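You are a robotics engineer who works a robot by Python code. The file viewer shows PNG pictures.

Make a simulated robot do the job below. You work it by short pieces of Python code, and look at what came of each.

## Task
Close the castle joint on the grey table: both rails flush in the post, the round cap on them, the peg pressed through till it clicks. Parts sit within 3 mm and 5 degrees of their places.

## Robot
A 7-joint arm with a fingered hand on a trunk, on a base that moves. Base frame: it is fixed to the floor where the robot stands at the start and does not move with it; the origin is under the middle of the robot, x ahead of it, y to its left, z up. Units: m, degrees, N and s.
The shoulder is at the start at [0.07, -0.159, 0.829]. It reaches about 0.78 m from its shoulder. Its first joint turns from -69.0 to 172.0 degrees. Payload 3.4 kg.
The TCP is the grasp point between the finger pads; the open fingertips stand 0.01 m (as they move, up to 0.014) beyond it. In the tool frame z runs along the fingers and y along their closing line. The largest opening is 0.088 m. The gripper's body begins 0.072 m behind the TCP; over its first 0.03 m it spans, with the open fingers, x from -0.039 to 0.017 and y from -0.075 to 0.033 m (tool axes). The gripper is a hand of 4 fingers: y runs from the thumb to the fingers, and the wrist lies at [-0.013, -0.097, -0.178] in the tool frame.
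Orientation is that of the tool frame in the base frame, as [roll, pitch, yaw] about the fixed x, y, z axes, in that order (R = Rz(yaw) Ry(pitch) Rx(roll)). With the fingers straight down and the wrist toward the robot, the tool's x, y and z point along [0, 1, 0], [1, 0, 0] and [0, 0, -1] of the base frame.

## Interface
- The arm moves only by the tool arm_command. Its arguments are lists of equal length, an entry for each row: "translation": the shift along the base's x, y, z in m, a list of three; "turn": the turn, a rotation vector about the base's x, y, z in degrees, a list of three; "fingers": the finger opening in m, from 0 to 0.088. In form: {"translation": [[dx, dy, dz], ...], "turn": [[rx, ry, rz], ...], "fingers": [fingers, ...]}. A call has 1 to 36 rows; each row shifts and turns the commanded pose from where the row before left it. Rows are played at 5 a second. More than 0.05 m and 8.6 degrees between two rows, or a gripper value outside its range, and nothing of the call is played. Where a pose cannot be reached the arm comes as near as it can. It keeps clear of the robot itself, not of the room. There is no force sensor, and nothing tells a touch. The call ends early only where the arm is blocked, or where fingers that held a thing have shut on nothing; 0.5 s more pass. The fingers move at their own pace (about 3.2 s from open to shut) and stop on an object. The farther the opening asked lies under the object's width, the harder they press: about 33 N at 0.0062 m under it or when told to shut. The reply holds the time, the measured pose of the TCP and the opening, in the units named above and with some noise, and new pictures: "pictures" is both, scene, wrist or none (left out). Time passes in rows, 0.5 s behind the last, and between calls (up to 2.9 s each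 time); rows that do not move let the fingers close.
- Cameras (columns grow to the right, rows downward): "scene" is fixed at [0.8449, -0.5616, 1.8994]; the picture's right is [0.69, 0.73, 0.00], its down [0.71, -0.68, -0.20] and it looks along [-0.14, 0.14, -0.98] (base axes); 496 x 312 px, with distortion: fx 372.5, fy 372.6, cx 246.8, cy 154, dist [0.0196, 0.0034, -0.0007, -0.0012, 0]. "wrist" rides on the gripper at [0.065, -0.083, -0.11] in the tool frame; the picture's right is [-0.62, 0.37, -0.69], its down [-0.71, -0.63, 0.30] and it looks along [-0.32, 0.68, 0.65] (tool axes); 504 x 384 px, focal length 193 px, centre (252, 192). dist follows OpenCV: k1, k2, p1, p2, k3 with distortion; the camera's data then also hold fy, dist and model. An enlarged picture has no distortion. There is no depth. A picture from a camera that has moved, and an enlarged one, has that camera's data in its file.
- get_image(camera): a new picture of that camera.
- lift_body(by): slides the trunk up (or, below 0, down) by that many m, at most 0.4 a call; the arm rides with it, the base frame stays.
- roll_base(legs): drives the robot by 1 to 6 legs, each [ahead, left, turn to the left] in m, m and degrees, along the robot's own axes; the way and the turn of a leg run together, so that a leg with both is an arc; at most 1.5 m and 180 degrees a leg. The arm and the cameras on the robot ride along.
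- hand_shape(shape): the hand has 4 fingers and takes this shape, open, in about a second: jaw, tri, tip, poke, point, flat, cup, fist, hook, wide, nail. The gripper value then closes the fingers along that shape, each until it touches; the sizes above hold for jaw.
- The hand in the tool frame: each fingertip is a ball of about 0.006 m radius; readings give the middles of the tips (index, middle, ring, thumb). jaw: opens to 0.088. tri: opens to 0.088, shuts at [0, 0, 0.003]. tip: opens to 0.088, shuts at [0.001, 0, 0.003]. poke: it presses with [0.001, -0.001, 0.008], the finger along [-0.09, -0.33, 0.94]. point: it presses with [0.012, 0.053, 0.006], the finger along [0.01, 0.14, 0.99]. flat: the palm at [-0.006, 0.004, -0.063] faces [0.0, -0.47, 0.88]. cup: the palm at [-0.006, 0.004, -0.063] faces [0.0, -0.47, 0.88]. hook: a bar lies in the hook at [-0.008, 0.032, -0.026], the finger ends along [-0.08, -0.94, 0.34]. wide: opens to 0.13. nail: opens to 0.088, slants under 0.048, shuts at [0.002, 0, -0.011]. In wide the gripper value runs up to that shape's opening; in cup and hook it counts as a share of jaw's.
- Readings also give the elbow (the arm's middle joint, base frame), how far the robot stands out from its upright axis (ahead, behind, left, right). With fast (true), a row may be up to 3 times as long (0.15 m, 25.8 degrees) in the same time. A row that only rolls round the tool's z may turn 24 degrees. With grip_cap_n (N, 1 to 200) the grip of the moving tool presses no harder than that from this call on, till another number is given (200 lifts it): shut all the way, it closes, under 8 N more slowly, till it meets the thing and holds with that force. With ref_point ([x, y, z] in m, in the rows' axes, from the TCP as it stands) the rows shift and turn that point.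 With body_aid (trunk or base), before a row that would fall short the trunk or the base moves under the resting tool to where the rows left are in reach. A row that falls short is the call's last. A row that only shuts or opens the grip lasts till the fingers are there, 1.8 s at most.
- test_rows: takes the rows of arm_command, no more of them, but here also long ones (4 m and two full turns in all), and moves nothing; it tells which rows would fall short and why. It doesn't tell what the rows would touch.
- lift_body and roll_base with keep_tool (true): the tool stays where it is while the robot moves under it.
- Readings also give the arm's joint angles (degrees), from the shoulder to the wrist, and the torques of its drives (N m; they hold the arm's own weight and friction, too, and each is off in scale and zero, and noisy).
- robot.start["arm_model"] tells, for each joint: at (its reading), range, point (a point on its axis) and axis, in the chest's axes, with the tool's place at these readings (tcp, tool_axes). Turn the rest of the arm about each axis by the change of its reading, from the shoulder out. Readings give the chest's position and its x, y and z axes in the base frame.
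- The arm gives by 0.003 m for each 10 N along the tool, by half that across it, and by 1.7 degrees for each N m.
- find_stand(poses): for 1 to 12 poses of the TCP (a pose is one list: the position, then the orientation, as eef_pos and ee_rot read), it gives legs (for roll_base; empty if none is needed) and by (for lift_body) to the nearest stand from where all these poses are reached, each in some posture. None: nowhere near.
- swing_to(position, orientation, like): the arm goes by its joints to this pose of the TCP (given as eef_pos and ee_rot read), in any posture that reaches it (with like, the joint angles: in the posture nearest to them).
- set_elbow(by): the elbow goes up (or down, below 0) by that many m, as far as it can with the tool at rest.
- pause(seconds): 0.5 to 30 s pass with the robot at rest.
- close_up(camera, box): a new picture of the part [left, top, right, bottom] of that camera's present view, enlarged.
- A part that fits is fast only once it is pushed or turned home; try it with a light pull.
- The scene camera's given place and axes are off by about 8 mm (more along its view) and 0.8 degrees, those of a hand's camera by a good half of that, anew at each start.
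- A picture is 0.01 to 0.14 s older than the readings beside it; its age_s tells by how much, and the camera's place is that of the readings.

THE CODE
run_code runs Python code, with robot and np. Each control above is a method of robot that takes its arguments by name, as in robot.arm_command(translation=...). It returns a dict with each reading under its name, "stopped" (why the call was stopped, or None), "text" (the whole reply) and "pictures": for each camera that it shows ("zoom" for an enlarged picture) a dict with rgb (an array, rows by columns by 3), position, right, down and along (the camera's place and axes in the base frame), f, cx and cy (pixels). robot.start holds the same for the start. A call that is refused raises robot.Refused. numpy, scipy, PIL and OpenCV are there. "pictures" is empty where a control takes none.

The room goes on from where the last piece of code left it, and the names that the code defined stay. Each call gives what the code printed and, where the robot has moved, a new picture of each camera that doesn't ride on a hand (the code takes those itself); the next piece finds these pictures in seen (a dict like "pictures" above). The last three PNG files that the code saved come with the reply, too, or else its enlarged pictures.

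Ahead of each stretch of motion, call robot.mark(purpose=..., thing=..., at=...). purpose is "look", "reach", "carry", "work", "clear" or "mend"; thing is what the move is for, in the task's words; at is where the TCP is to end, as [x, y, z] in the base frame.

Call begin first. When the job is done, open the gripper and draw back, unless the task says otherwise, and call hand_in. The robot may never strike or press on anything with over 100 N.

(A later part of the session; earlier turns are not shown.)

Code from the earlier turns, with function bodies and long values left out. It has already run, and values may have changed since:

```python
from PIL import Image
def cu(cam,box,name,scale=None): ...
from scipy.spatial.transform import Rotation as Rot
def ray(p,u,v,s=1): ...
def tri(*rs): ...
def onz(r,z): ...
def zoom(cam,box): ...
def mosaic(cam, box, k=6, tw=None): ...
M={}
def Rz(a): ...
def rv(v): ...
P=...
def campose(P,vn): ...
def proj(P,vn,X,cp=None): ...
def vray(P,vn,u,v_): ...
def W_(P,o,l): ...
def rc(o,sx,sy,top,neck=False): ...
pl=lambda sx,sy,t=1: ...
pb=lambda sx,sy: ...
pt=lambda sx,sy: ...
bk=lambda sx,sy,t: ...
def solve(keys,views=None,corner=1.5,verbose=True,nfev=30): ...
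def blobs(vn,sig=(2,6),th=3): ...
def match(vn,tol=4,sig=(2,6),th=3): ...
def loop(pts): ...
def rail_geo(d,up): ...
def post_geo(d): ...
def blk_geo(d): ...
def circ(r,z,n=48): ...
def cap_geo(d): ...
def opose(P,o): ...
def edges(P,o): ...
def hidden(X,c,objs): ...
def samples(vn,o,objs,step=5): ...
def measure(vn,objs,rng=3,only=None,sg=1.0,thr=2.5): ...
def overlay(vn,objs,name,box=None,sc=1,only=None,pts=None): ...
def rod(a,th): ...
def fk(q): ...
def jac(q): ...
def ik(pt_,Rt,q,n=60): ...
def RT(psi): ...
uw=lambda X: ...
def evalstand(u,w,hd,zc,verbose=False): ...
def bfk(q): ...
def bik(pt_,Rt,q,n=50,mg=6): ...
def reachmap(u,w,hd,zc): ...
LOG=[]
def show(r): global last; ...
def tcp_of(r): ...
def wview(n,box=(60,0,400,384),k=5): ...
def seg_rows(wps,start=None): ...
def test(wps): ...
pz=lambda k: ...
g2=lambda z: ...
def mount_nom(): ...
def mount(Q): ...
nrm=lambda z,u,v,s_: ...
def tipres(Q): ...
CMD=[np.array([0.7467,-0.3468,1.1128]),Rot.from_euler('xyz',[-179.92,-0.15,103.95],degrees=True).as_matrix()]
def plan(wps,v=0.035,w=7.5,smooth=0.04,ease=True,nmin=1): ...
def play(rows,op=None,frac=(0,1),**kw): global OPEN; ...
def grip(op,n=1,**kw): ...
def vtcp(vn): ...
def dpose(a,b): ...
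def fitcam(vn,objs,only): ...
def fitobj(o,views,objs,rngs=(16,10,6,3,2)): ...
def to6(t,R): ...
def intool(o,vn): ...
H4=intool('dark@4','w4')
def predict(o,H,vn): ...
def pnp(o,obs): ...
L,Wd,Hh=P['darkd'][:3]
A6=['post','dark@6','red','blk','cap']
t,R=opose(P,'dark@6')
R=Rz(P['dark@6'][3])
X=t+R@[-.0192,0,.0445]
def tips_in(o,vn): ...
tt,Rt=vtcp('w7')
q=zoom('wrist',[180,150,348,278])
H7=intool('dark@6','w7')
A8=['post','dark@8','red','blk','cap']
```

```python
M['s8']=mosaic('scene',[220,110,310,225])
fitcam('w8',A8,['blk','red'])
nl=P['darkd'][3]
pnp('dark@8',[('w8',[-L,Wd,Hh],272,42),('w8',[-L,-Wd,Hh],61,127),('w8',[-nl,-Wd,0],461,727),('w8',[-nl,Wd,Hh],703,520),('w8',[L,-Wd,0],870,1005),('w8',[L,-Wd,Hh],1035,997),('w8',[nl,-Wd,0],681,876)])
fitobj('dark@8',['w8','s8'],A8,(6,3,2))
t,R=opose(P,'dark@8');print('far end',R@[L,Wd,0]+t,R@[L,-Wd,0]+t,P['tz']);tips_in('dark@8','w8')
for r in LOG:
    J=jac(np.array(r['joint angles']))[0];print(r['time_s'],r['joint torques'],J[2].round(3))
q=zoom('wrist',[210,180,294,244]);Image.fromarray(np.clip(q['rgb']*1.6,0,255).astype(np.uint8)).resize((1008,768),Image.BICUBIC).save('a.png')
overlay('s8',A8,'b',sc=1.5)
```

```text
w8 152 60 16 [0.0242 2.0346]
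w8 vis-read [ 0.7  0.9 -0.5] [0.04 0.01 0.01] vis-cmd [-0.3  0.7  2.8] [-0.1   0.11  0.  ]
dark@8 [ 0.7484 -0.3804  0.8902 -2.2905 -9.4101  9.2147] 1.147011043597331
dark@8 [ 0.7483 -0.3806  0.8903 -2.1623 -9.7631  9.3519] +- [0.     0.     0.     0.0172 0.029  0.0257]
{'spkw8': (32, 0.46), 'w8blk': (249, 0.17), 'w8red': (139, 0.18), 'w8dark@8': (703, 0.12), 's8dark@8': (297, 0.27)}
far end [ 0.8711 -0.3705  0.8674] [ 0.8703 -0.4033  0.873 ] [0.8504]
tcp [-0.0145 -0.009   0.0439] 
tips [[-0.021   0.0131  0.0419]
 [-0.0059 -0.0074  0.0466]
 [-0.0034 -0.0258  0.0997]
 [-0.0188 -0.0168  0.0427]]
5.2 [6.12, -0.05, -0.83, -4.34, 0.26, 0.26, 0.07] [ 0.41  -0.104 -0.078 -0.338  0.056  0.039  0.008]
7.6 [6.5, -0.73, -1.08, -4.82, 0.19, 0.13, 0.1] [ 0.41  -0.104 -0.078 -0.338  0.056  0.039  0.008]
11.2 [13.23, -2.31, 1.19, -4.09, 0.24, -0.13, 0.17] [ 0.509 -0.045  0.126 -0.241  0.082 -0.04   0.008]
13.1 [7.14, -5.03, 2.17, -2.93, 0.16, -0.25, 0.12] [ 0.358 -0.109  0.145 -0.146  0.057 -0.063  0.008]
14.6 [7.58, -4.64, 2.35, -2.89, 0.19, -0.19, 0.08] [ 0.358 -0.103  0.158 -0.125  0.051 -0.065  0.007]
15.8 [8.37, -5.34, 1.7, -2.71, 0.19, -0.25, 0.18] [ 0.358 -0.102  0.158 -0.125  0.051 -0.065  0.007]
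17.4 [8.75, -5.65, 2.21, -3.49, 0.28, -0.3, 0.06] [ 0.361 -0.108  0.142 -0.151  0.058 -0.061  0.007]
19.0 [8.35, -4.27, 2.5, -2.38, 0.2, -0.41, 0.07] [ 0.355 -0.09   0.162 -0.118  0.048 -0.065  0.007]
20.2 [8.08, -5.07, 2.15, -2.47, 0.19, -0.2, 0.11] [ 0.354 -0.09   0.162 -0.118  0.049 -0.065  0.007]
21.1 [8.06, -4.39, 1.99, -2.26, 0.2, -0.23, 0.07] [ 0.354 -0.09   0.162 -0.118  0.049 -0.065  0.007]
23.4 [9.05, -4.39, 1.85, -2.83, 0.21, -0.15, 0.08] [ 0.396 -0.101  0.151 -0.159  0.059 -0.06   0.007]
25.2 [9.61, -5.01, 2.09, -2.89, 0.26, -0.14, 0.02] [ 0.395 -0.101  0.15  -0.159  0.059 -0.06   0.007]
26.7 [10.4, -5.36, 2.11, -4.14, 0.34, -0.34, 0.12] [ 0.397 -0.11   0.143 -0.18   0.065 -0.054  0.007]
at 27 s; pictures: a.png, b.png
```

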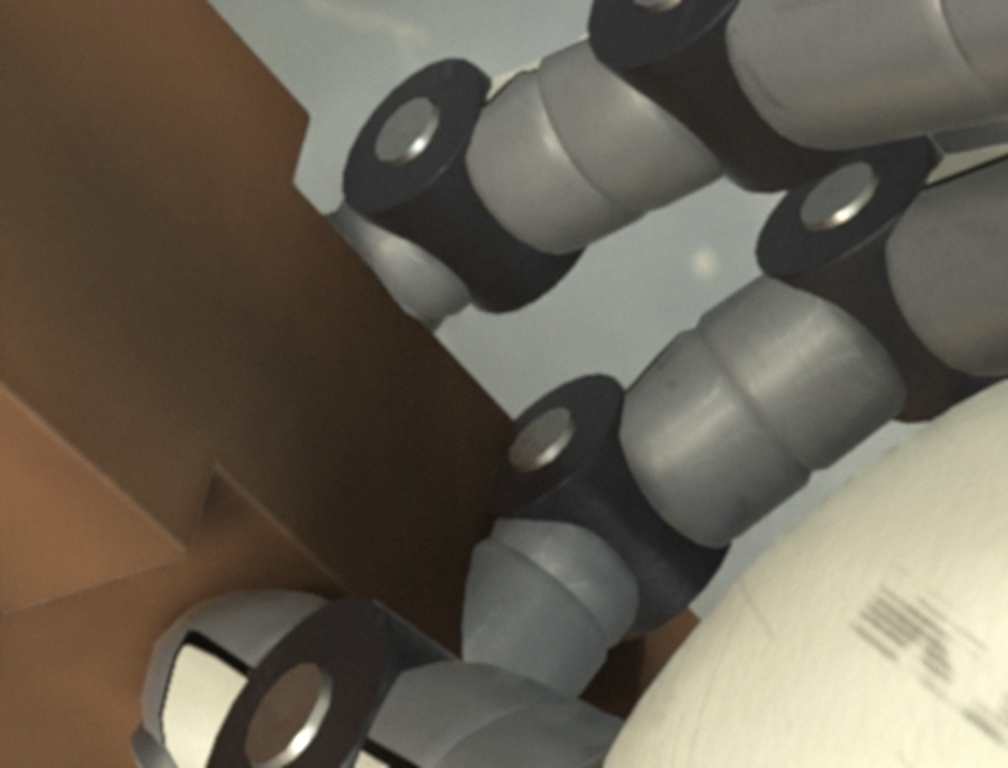

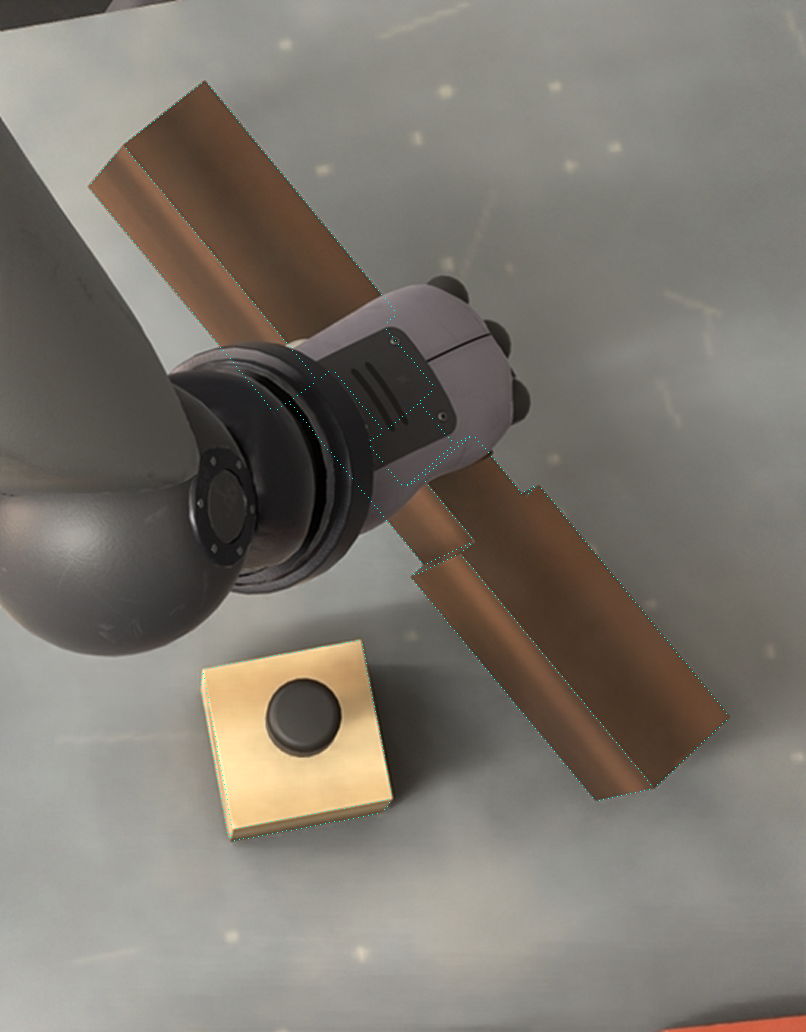

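```python
H8=intool('dark@8','w8')
t,R=opose(P,'dark@8');D=Rz(P['dark@8'][3]-3)@R.T
play(plan([(CMD[0]+[0,0,.012],D@CMD[1])],v=0.015,w=4));print(last['fingertips'])
def look(n,o,H,others,only,sbox,wbox=(40,60,440,384),rngs=(24,16,10,6,3,2),k=4):
    wn,sn,on='w%d'%n,'s%d'%n,'%s@%d'%(o,n)
    wview(wn,wbox,k=k);M[sn]=mosaic('scene',sbox);predict(on,H,wn);A=others+[on]
    fitcam(wn,A,only);predict(on,H,wn);fitobj(on,[wn,sn],A,rngs)
    Hn=intool(on,wn);print('in-hand change',*dpose(Hn,H));tips_in(on,wn)
    overlay(wn,A,'a');overlay(sn,A,'b',sc=1.5);return Hn
H9=look(9,'dark',H8,['post','red','blk','cap'],['blk','red'],[215,110,310,220])
```

```text
{'stopped': None, 'time_s': 28.2, 'eef_pos': [0.7414, -0.381, 0.9474], 'ee_rot': [168.4, 7.5, 164.1], 'opening': 0.0104, 'joint angles': [151.4, 44.2, -17.4, 100.1, 34.3, -43.0, -130.2], 'joint torques': [8.83, -6.44, 3.42, -3.04, 0.5, -0.45, 0.05], 'robot x, y, heading': [0.219, -0.2052, 14.1], 'chest position': [0.2166, -0.2056, 1.1476]}
6 rows; err mm [-0.1  1.3  1.4] deg [ 0.32 -0.07  0.08]
[[0.0087, 0.0195, 0.0048], [-0.0084, 0.0035, -0.001], [-0.0212, -0.0038, -0.0553], [0.0017, -0.0071, 0.0002]]
w9 cam in tool [ 0.0643 -0.0825 -0.1099] [-0.6219  0.368  -0.6912] [-0.3227  0.6839  0.6544]
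w9 152 47 15 [ 1.7968 -0.9508]
w9 vis-read [-0.2 -0.2  0.2] [-0.05  0.15 -0.  ] vis-cmd [-0.2  1.1  1.6] [0.27 0.08 0.08]
dark@9 [ 0.7574 -0.3737  0.904  -6.0462  0.4752 -1.8472] +- [0.     0.     0.     0.0163 0.0286 0.0223]
{'spkw9': (30, 0.58), 'w9blk': (201, 0.09), 'w9red': (198, 0.09), 'w9dark@9': (752, 0.15), 's9dark@9': (307, 0.41)}
in-hand change [-1.  -0.2 -0.1] [-0.31 -1.97  0.64]
tcp [-0.0138 -0.0088  0.0442] 
tips [[-0.0189  0.0124  0.0422]
 [-0.0052 -0.007   0.0466]
 [-0.0006 -0.0253  0.0996]
 [-0.0165 -0.0154  0.0425]]
at 28 s; pictures: scene, a.png, b.png
```

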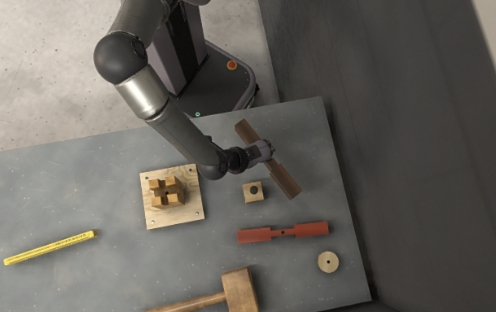

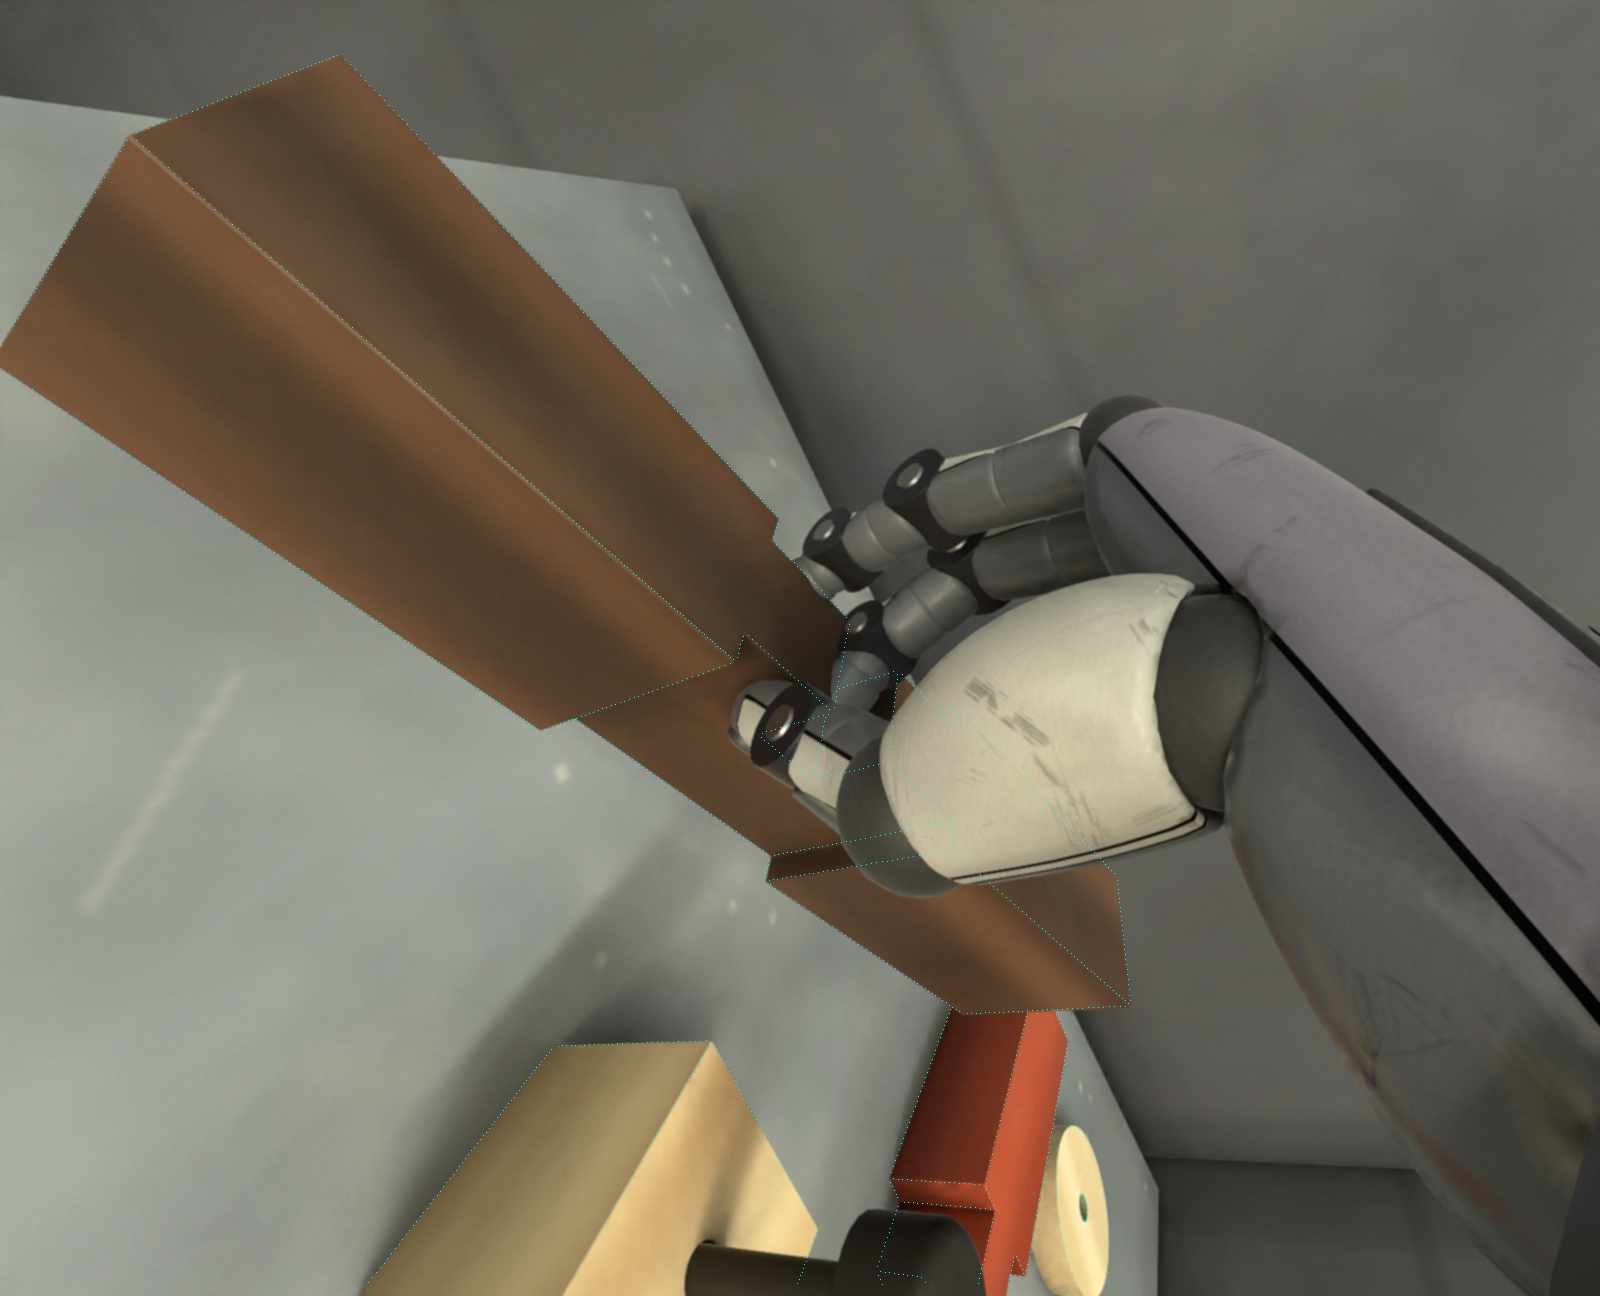

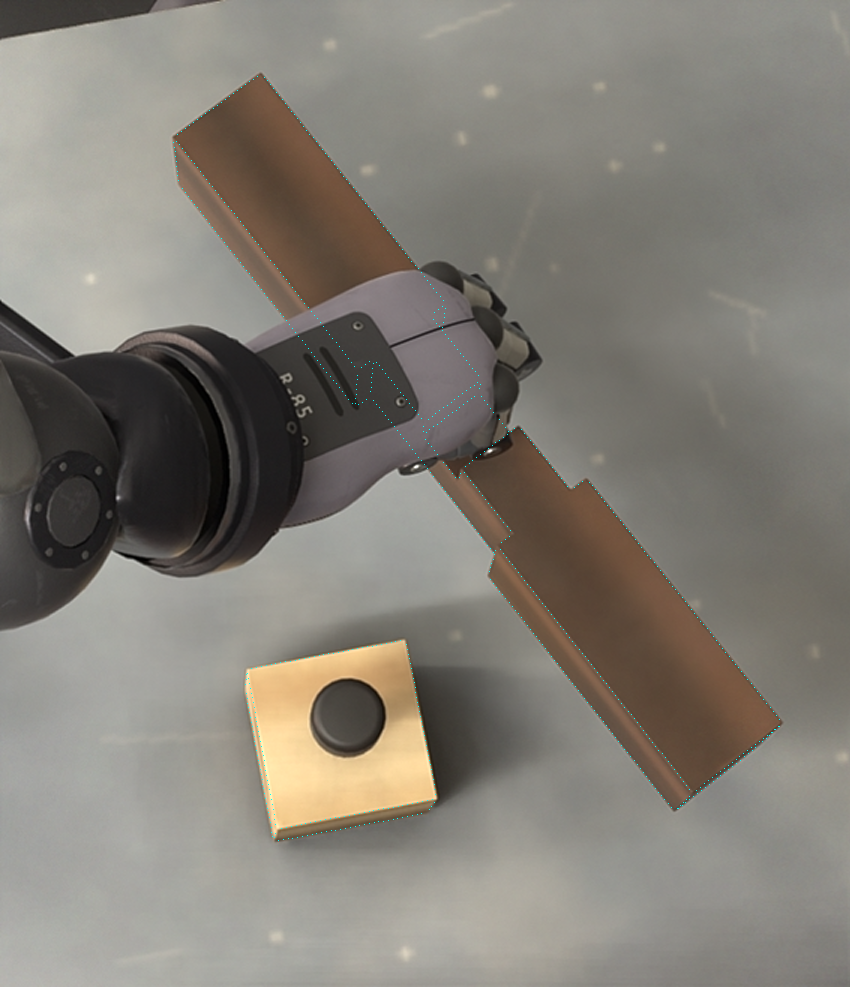

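```python
show(robot.pause(seconds=1.5));print(last['fingertips'])
H10=look(10,'dark',H9,['post','red','blk','cap'],['blk','red'],[215,110,310,220])
```

```text
{'stopped': None, 'time_s': 29.7, 'eef_pos': [0.7416, -0.3809, 0.9474], 'ee_rot': [168.3, 7.4, 164.2], 'opening': 0.0097, 'joint angles': [151.4, 44.3, -17.4, 100.0, 34.2, -43.1, -130.2], 'joint torques': [8.29, -6.84, 3.51, -3.36, 0.48, -0.38, 0.07], 'robot x, y, heading': [0.219, -0.2052, 14.1], 'chest position': [0.2167, -0.2055, 1.1476]}
[[0.0087, 0.0195, 0.0048], [-0.0075, 0.0039, 0.0006], [-0.0212, -0.0038, -0.0553], [0.001, -0.0064, -0.0005]]
w10 cam in tool [ 0.0646 -0.0822 -0.1099] [-0.6215  0.3679 -0.6917] [-0.3247  0.6827  0.6547]
w10 152 50 14 [ 0.9558 -1.1468]
w10 vis-read [-0.3 -0.1  0.4] [-0.05  0.07 -0.1 ] vis-cmd [-0.1  1.3  1.7] [0.39 0.07 0.1 ]
dark@10 [ 0.7553 -0.3729  0.9031 -2.3504 -0.2758  1.6871] +- [0.     0.     0.     0.0163 0.0279 0.0238]
{'spkw10': (28, 0.42), 'w10blk': (199, 0.09), 'w10red': (203, 0.08), 'w10dark@10': (716, 0.12), 's10dark@10': (301, 0.38)}
in-hand change [ 2.4 -0.2  0.7] [ 1.09  3.99 -3.11]
tcp [-0.0149 -0.0089  0.0442] 
tips [[-0.0184  0.0126  0.0423]
 [-0.0068 -0.0068  0.0456]
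 [-0.0062 -0.027   0.1001]
 [-0.0172 -0.0149  0.0432]]
at 30 s; pictures: scene, a.png, b.png
```

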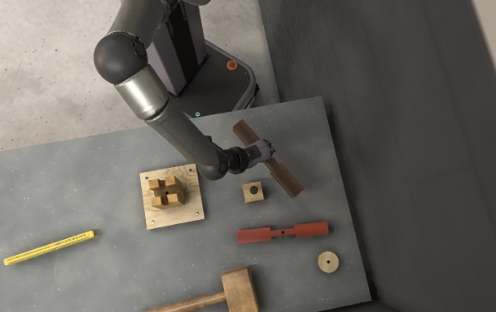

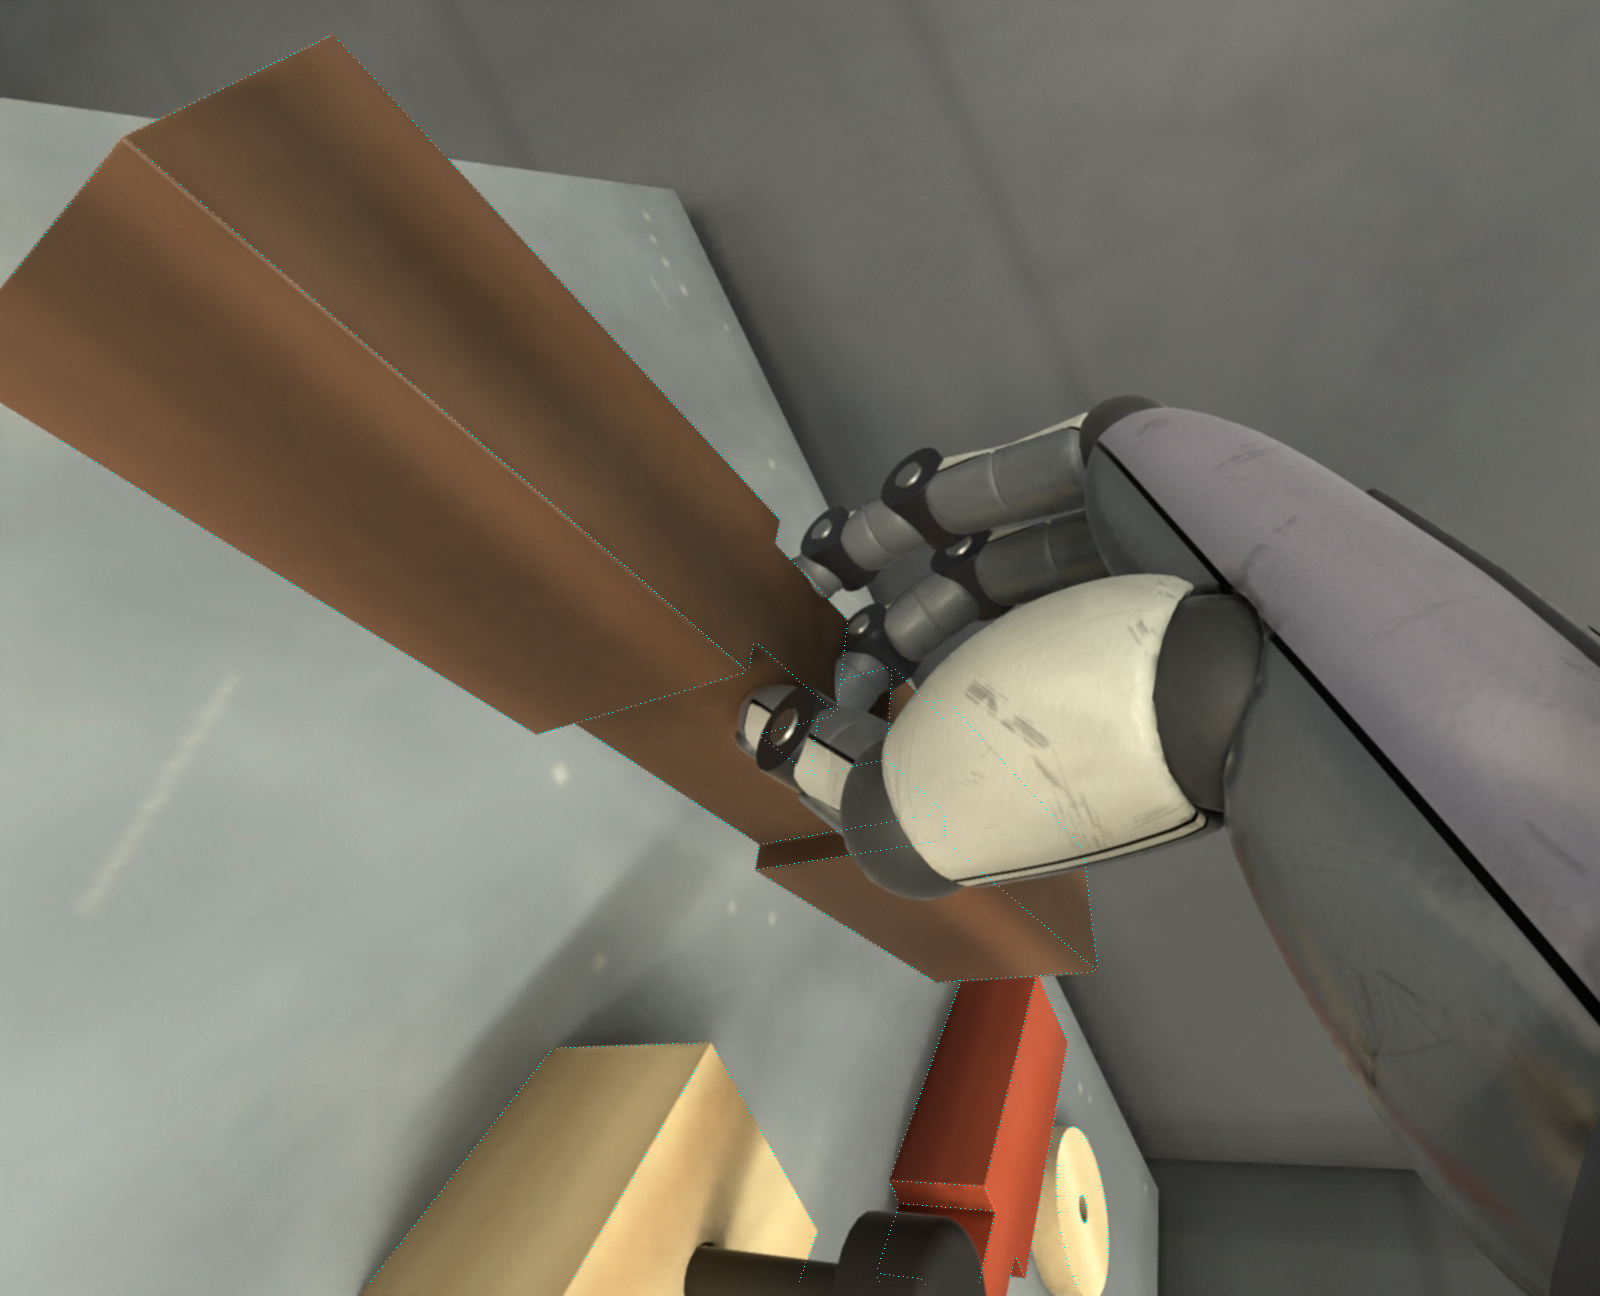

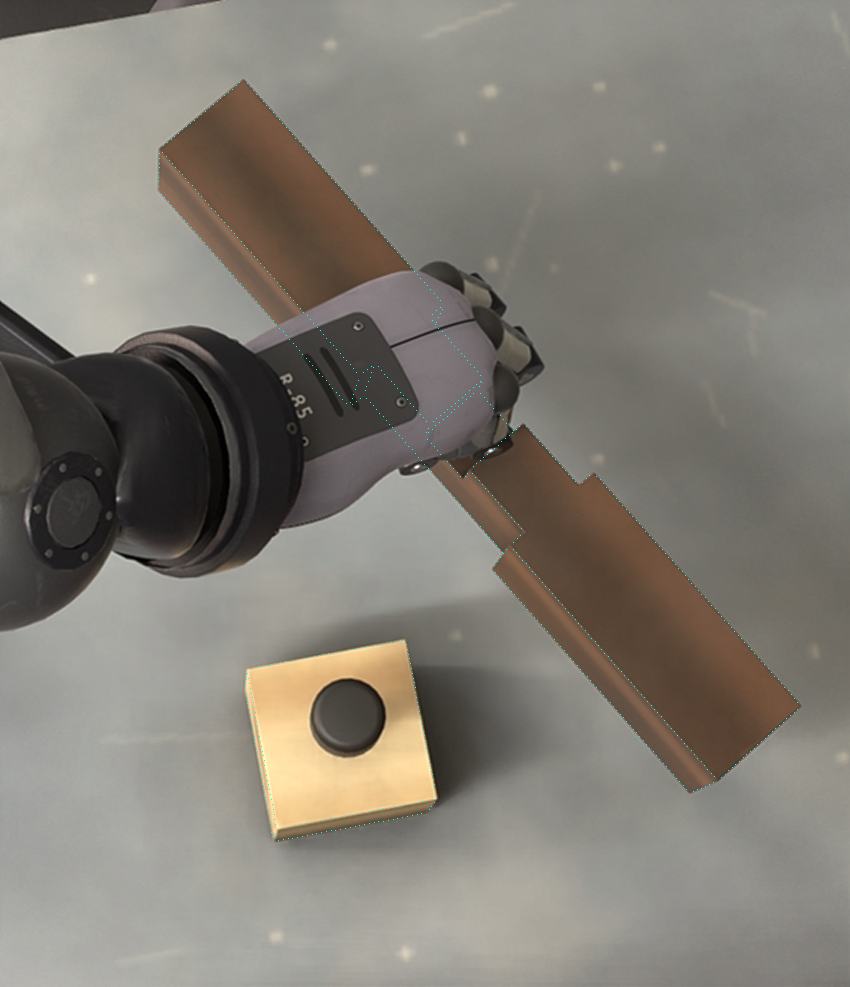

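```python
def meanH(Hs): return np.mean([h[0] for h in Hs],0),Rot.from_matrix([h[1] for h in Hs]).mean().as_matrix()
def tcp_for(t,R,H):
    Rt=R@H[1].T;return t-Rt@H[0],Rt
Hm=meanH([H8,H9,H10])
ZT=P['tz'][0]+P['postd'][1];PC=lambda dz:np.r_[P['post'][:2],ZT+dz]
Rd=Rz(P['post'][2]-180)
X,R=tcp_for(PC(.010),Rd,Hm);X=X-[0,.001,.0015]
rows=plan([(np.r_[CMD[0][:2]+[-.005,0],1.04],Rz(-10)@CMD[1]),(np.r_[CMD[0][:2]*.7+X[:2]*.3,1.07],Rz(-42)@CMD[1]),(X+[0,0,.028],R),(X,R)],v=0.022,w=6,smooth=0.02)
tr,tu=seg_rows(rows,CMD);tx=robot.test_rows(translation=tr,turn=tu,fingers=[0]*len(tr))['text'];print(len(rows),tx)
if tx.startswith('every row'):
    robot.mark(purpose='carry',thing='dark rail',at=(X-[0,0,.043]).tolist())
    play(rows);print(last['fingertips'])
    H11=look(11,'dark',Hm,['post','red','blk','cap'],['post'],[105,150,220,235],wbox=(20,40,440,384))
```

```text
26 every row is in reach
fingertips at the last pose, as now bent (base frame): [[0.663, -0.619, 1.041], [0.64, -0.62, 1.044], [0.623, -0.612, 1.098], [0.639, -0.607, 1.041]]
{'stopped': None, 'time_s': 36.2, 'eef_pos': [0.6423, -0.6106, 1.0415], 'ee_rot': [168.8, 7.3, 46.2], 'opening': 0.0104, 'joint angles': [141.6, -9.6, -65.5, 130.1, 122.0, -24.2, -100.6], 'joint torques': [6.42, -3.03, -3.6, -3.83, 0.41, -0.06, 0.06], 'robot x, y, heading': [0.219, -0.2052, 14.1], 'chest position': [0.2164, -0.2051, 1.148]}
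26 rows; err mm [-0.6  2.6 -0.9] deg [0.14 0.09 0.22]
[[0.0087, 0.019, 0.0052], [-0.0078, 0.0055, -0.0001], [-0.0212, -0.0038, -0.0553], [-0.0001, -0.0063, -0.0001]]
w11 cam in tool [ 0.0657 -0.0821 -0.1106] [-0.6209  0.3645 -0.6939] [-0.3261  0.6848  0.6517]
w11 152 59 7 [ 4.0044 -0.5835]
w11 vis-read [1.4 1.7 0.4] [-0.07 -0.18 -0.09] vis-cmd [ 0.8  4.2 -0.5] [ 0.07 -0.09  0.13]
dark@11 [   0.6448   -0.6246    0.9971 -119.0399    0.1876    1.6728] +- [0.     0.     0.     0.0131 0.029  0.0214]
{'spkw11': (14, 0.36), 'w11post': (823, 0.25), 'w11dark@11': (735, 0.29), 's11dark@11': (346, 0.64)}
in-hand change [ 1.8 -0.   0.5] [-0.23  2.22 -3.12]
tcp [-0.0145 -0.0084  0.0444] 
tips [[-0.0175  0.0127  0.0418]
 [-0.0058 -0.0052  0.0468]
 [-0.006  -0.0261  0.1005]
 [-0.0158 -0.0145  0.0433]]
at 36 s; pictures: scene, a.png, b.png
```

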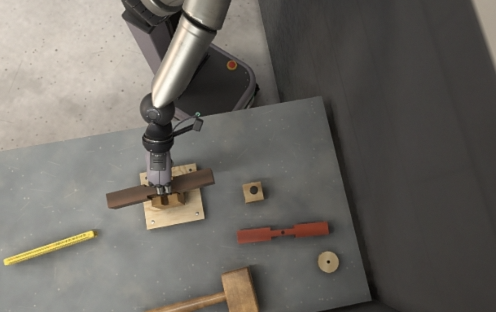

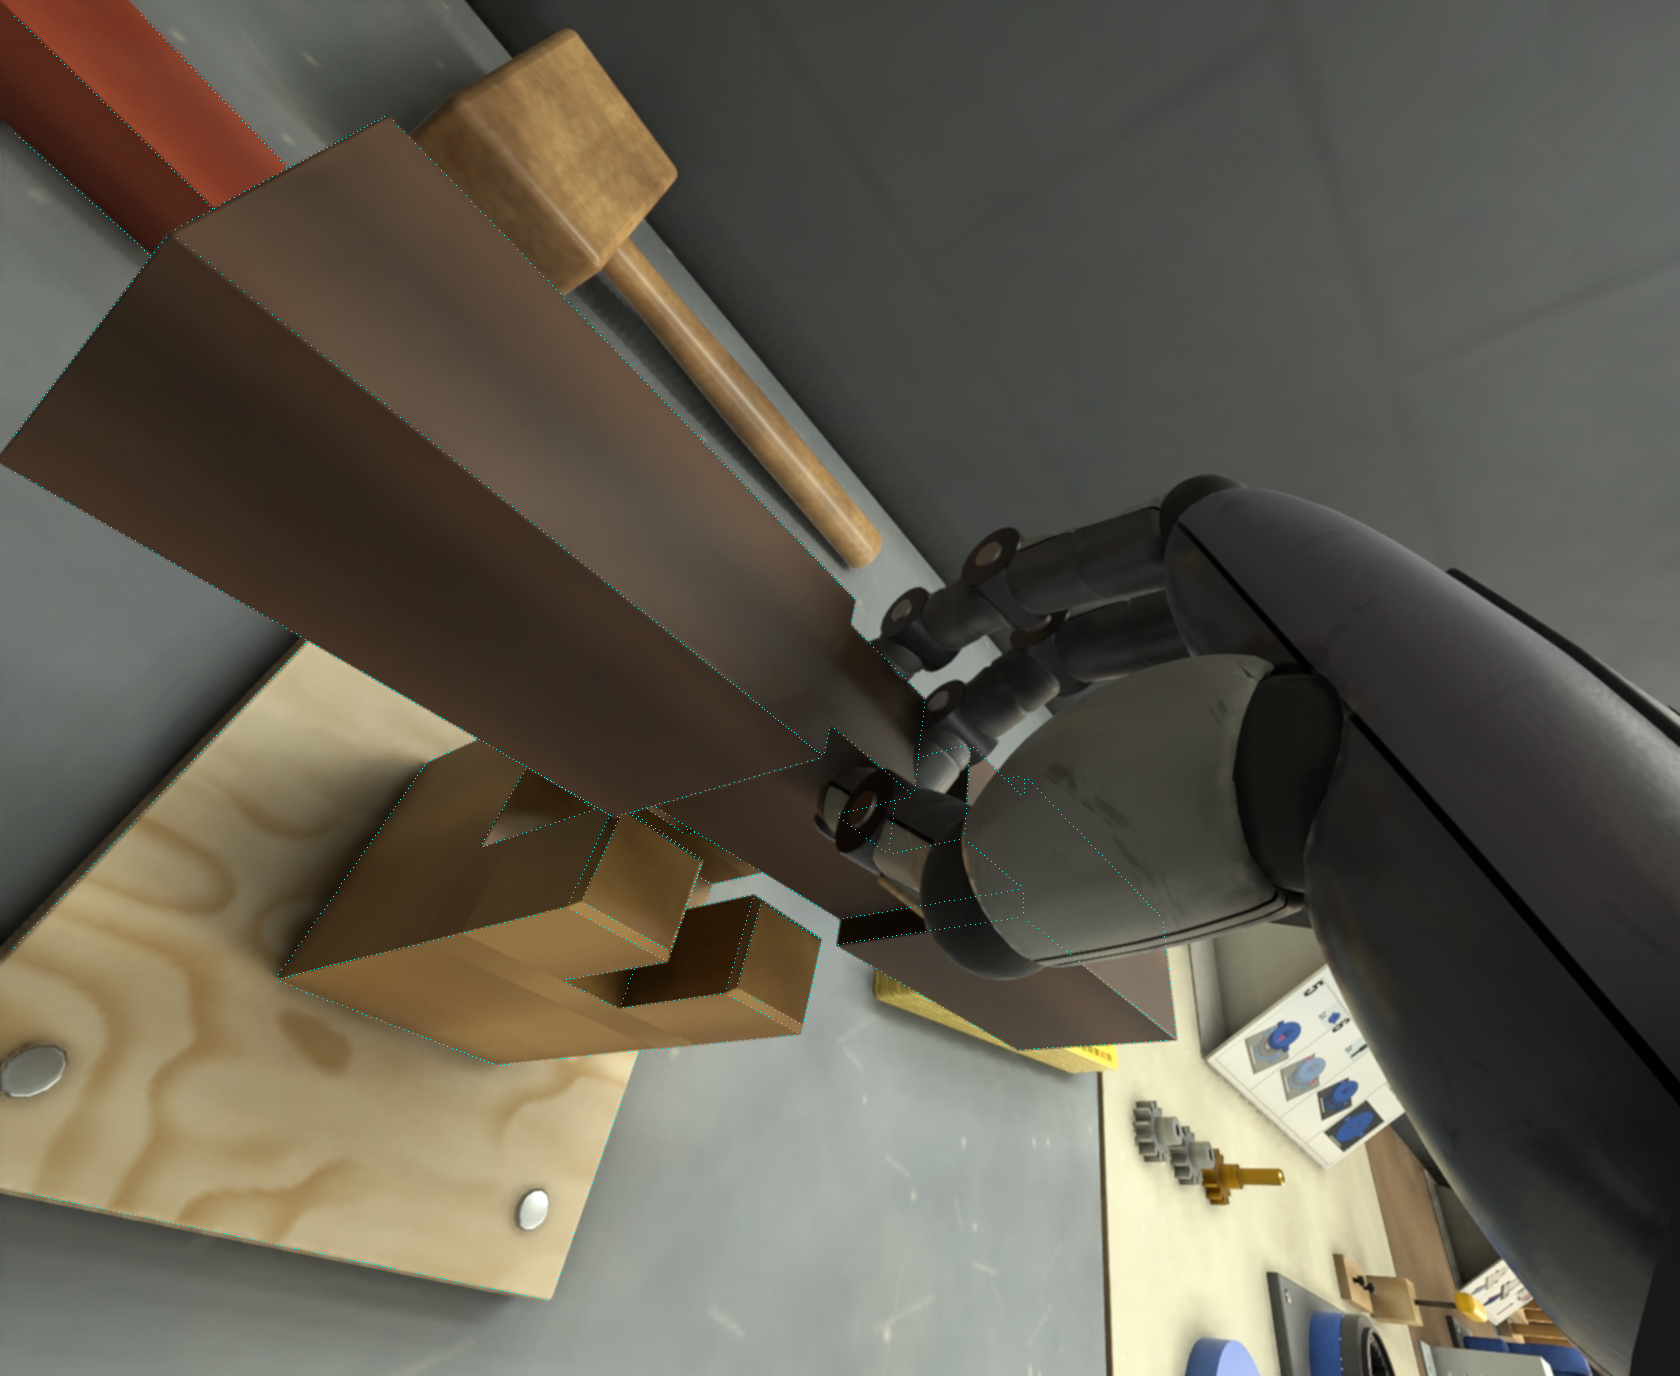

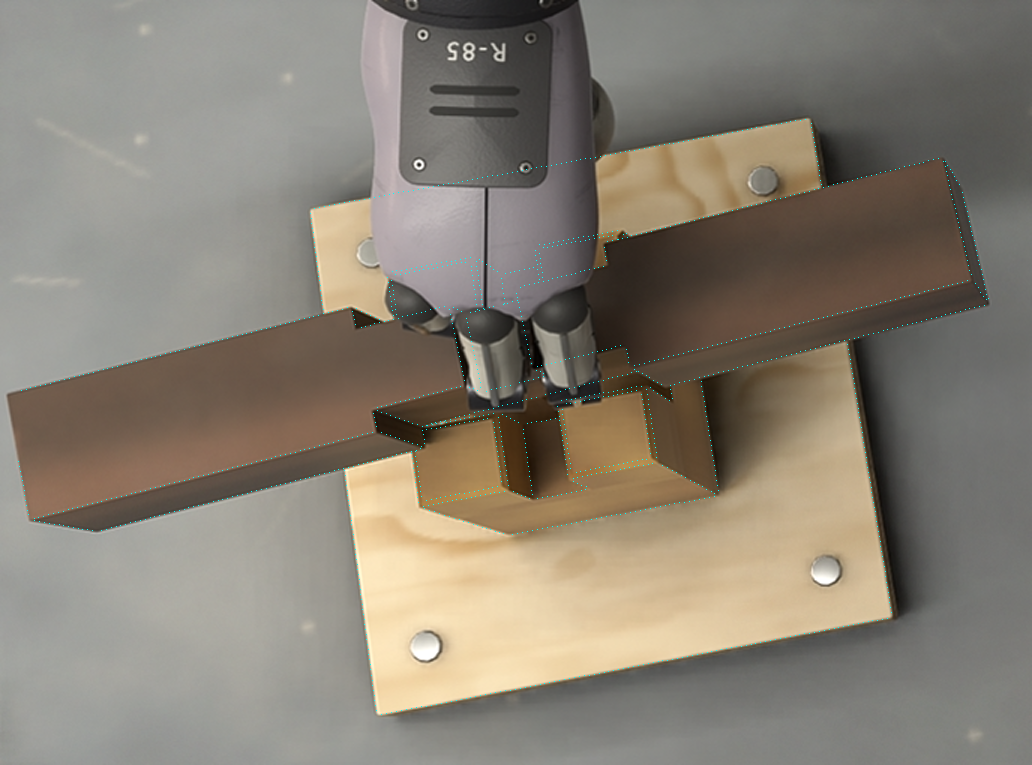

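```python
def rel(o):
    q=P[o];d=(q[:3]-PC(0))@Rz(P['post'][2]);print(o,'rel post mm',(d*1000).round(2),'yaw',round((q[3]-P['post'][2]+45)%90-45,2),'tilt',q[4:].round(2))
def target(vn,H,t,R):
    # commanded pose that brings the held thing to (t,R), from the seen pose of the hand
    tt,Rt=vtcp(vn);X,Rn=tcp_for(t,R,H);return CMD[0]+X-tt,Rn@Rt.T@CMD[1]
rel('dark@11')
Hm=meanH([H10,H11,H11,H11])
play(plan([target('w11',Hm,PC(.003),Rd)],v=0.004,w=1.5));print(last['fingertips'])
H12=look(12,'dark',Hm,['post','red','blk','cap'],['post'],[105,150,220,235],wbox=(20,40,440,384));rel('dark@12')
```

```text
dark@11 rel post mm [4.97 0.62 7.31] yaw 3.62 tilt [0.19 1.67]
{'stopped': None, 'time_s': 37.7, 'eef_pos': [0.6423, -0.6146, 1.0381], 'ee_rot': [168.4, 9.1, 42.7], 'opening': 0.0104, 'joint angles': [139.4, -10.4, -64.7, 129.4, 123.6, -20.8, -98.7], 'joint torques': [6.89, -2.03, -4.14, -3.85, 0.39, 0.0, 0.07], 'robot x, y, heading': [0.219, -0.2052, 14.1], 'chest position': [0.2164, -0.2051, 1.148]}
5 rows; err mm [-0.2  1.9  0.5] deg [0.07 0.2  0.05]
[[0.0087, 0.019, 0.0052], [-0.0078, 0.0055, -0.0001], [-0.0212, -0.0038, -0.0553], [-0.0001, -0.0063, -0.0001]]
w12 cam in tool [ 0.0644 -0.0826 -0.108 ] [-0.6195  0.3678 -0.6936] [-0.3241  0.6849  0.6526]
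w12 152 63 5 [ 3.2515 -2.8054]
w12 vis-read [ 0.3 -0.2 -2.7] [-0.04  0.13 -0.35] vis-cmd [ 0.1  1.7 -2.3] [ 0.04  0.33 -0.3 ]
dark@12 [   0.6415   -0.6314    0.9913 -122.7508   -0.0643   -0.151 ] +- [0.     0.     0.     0.0151 0.029  0.0225]
{'spkw12': (10, 4.97), 'w12post': (563, 0.4), 'w12dark@12': (748, 0.21), 's12dark@12': (181, 0.57)}
in-hand change [ 0.1 -0.1 -0.3] [-0.29  0.22 -0.26]
tcp [-0.0145 -0.0081  0.0441] 
tips [[-0.0176  0.013   0.0415]
 [-0.0059 -0.0049  0.0465]
 [-0.0062 -0.0256  0.1002]
 [-0.0158 -0.0142  0.043 ]]
dark@12 rel post mm [-2.55 -0.28  1.49] yaw -0.09 tilt [-0.06 -0.15]
at 38 s; pictures: scene, a.png, b.png
```

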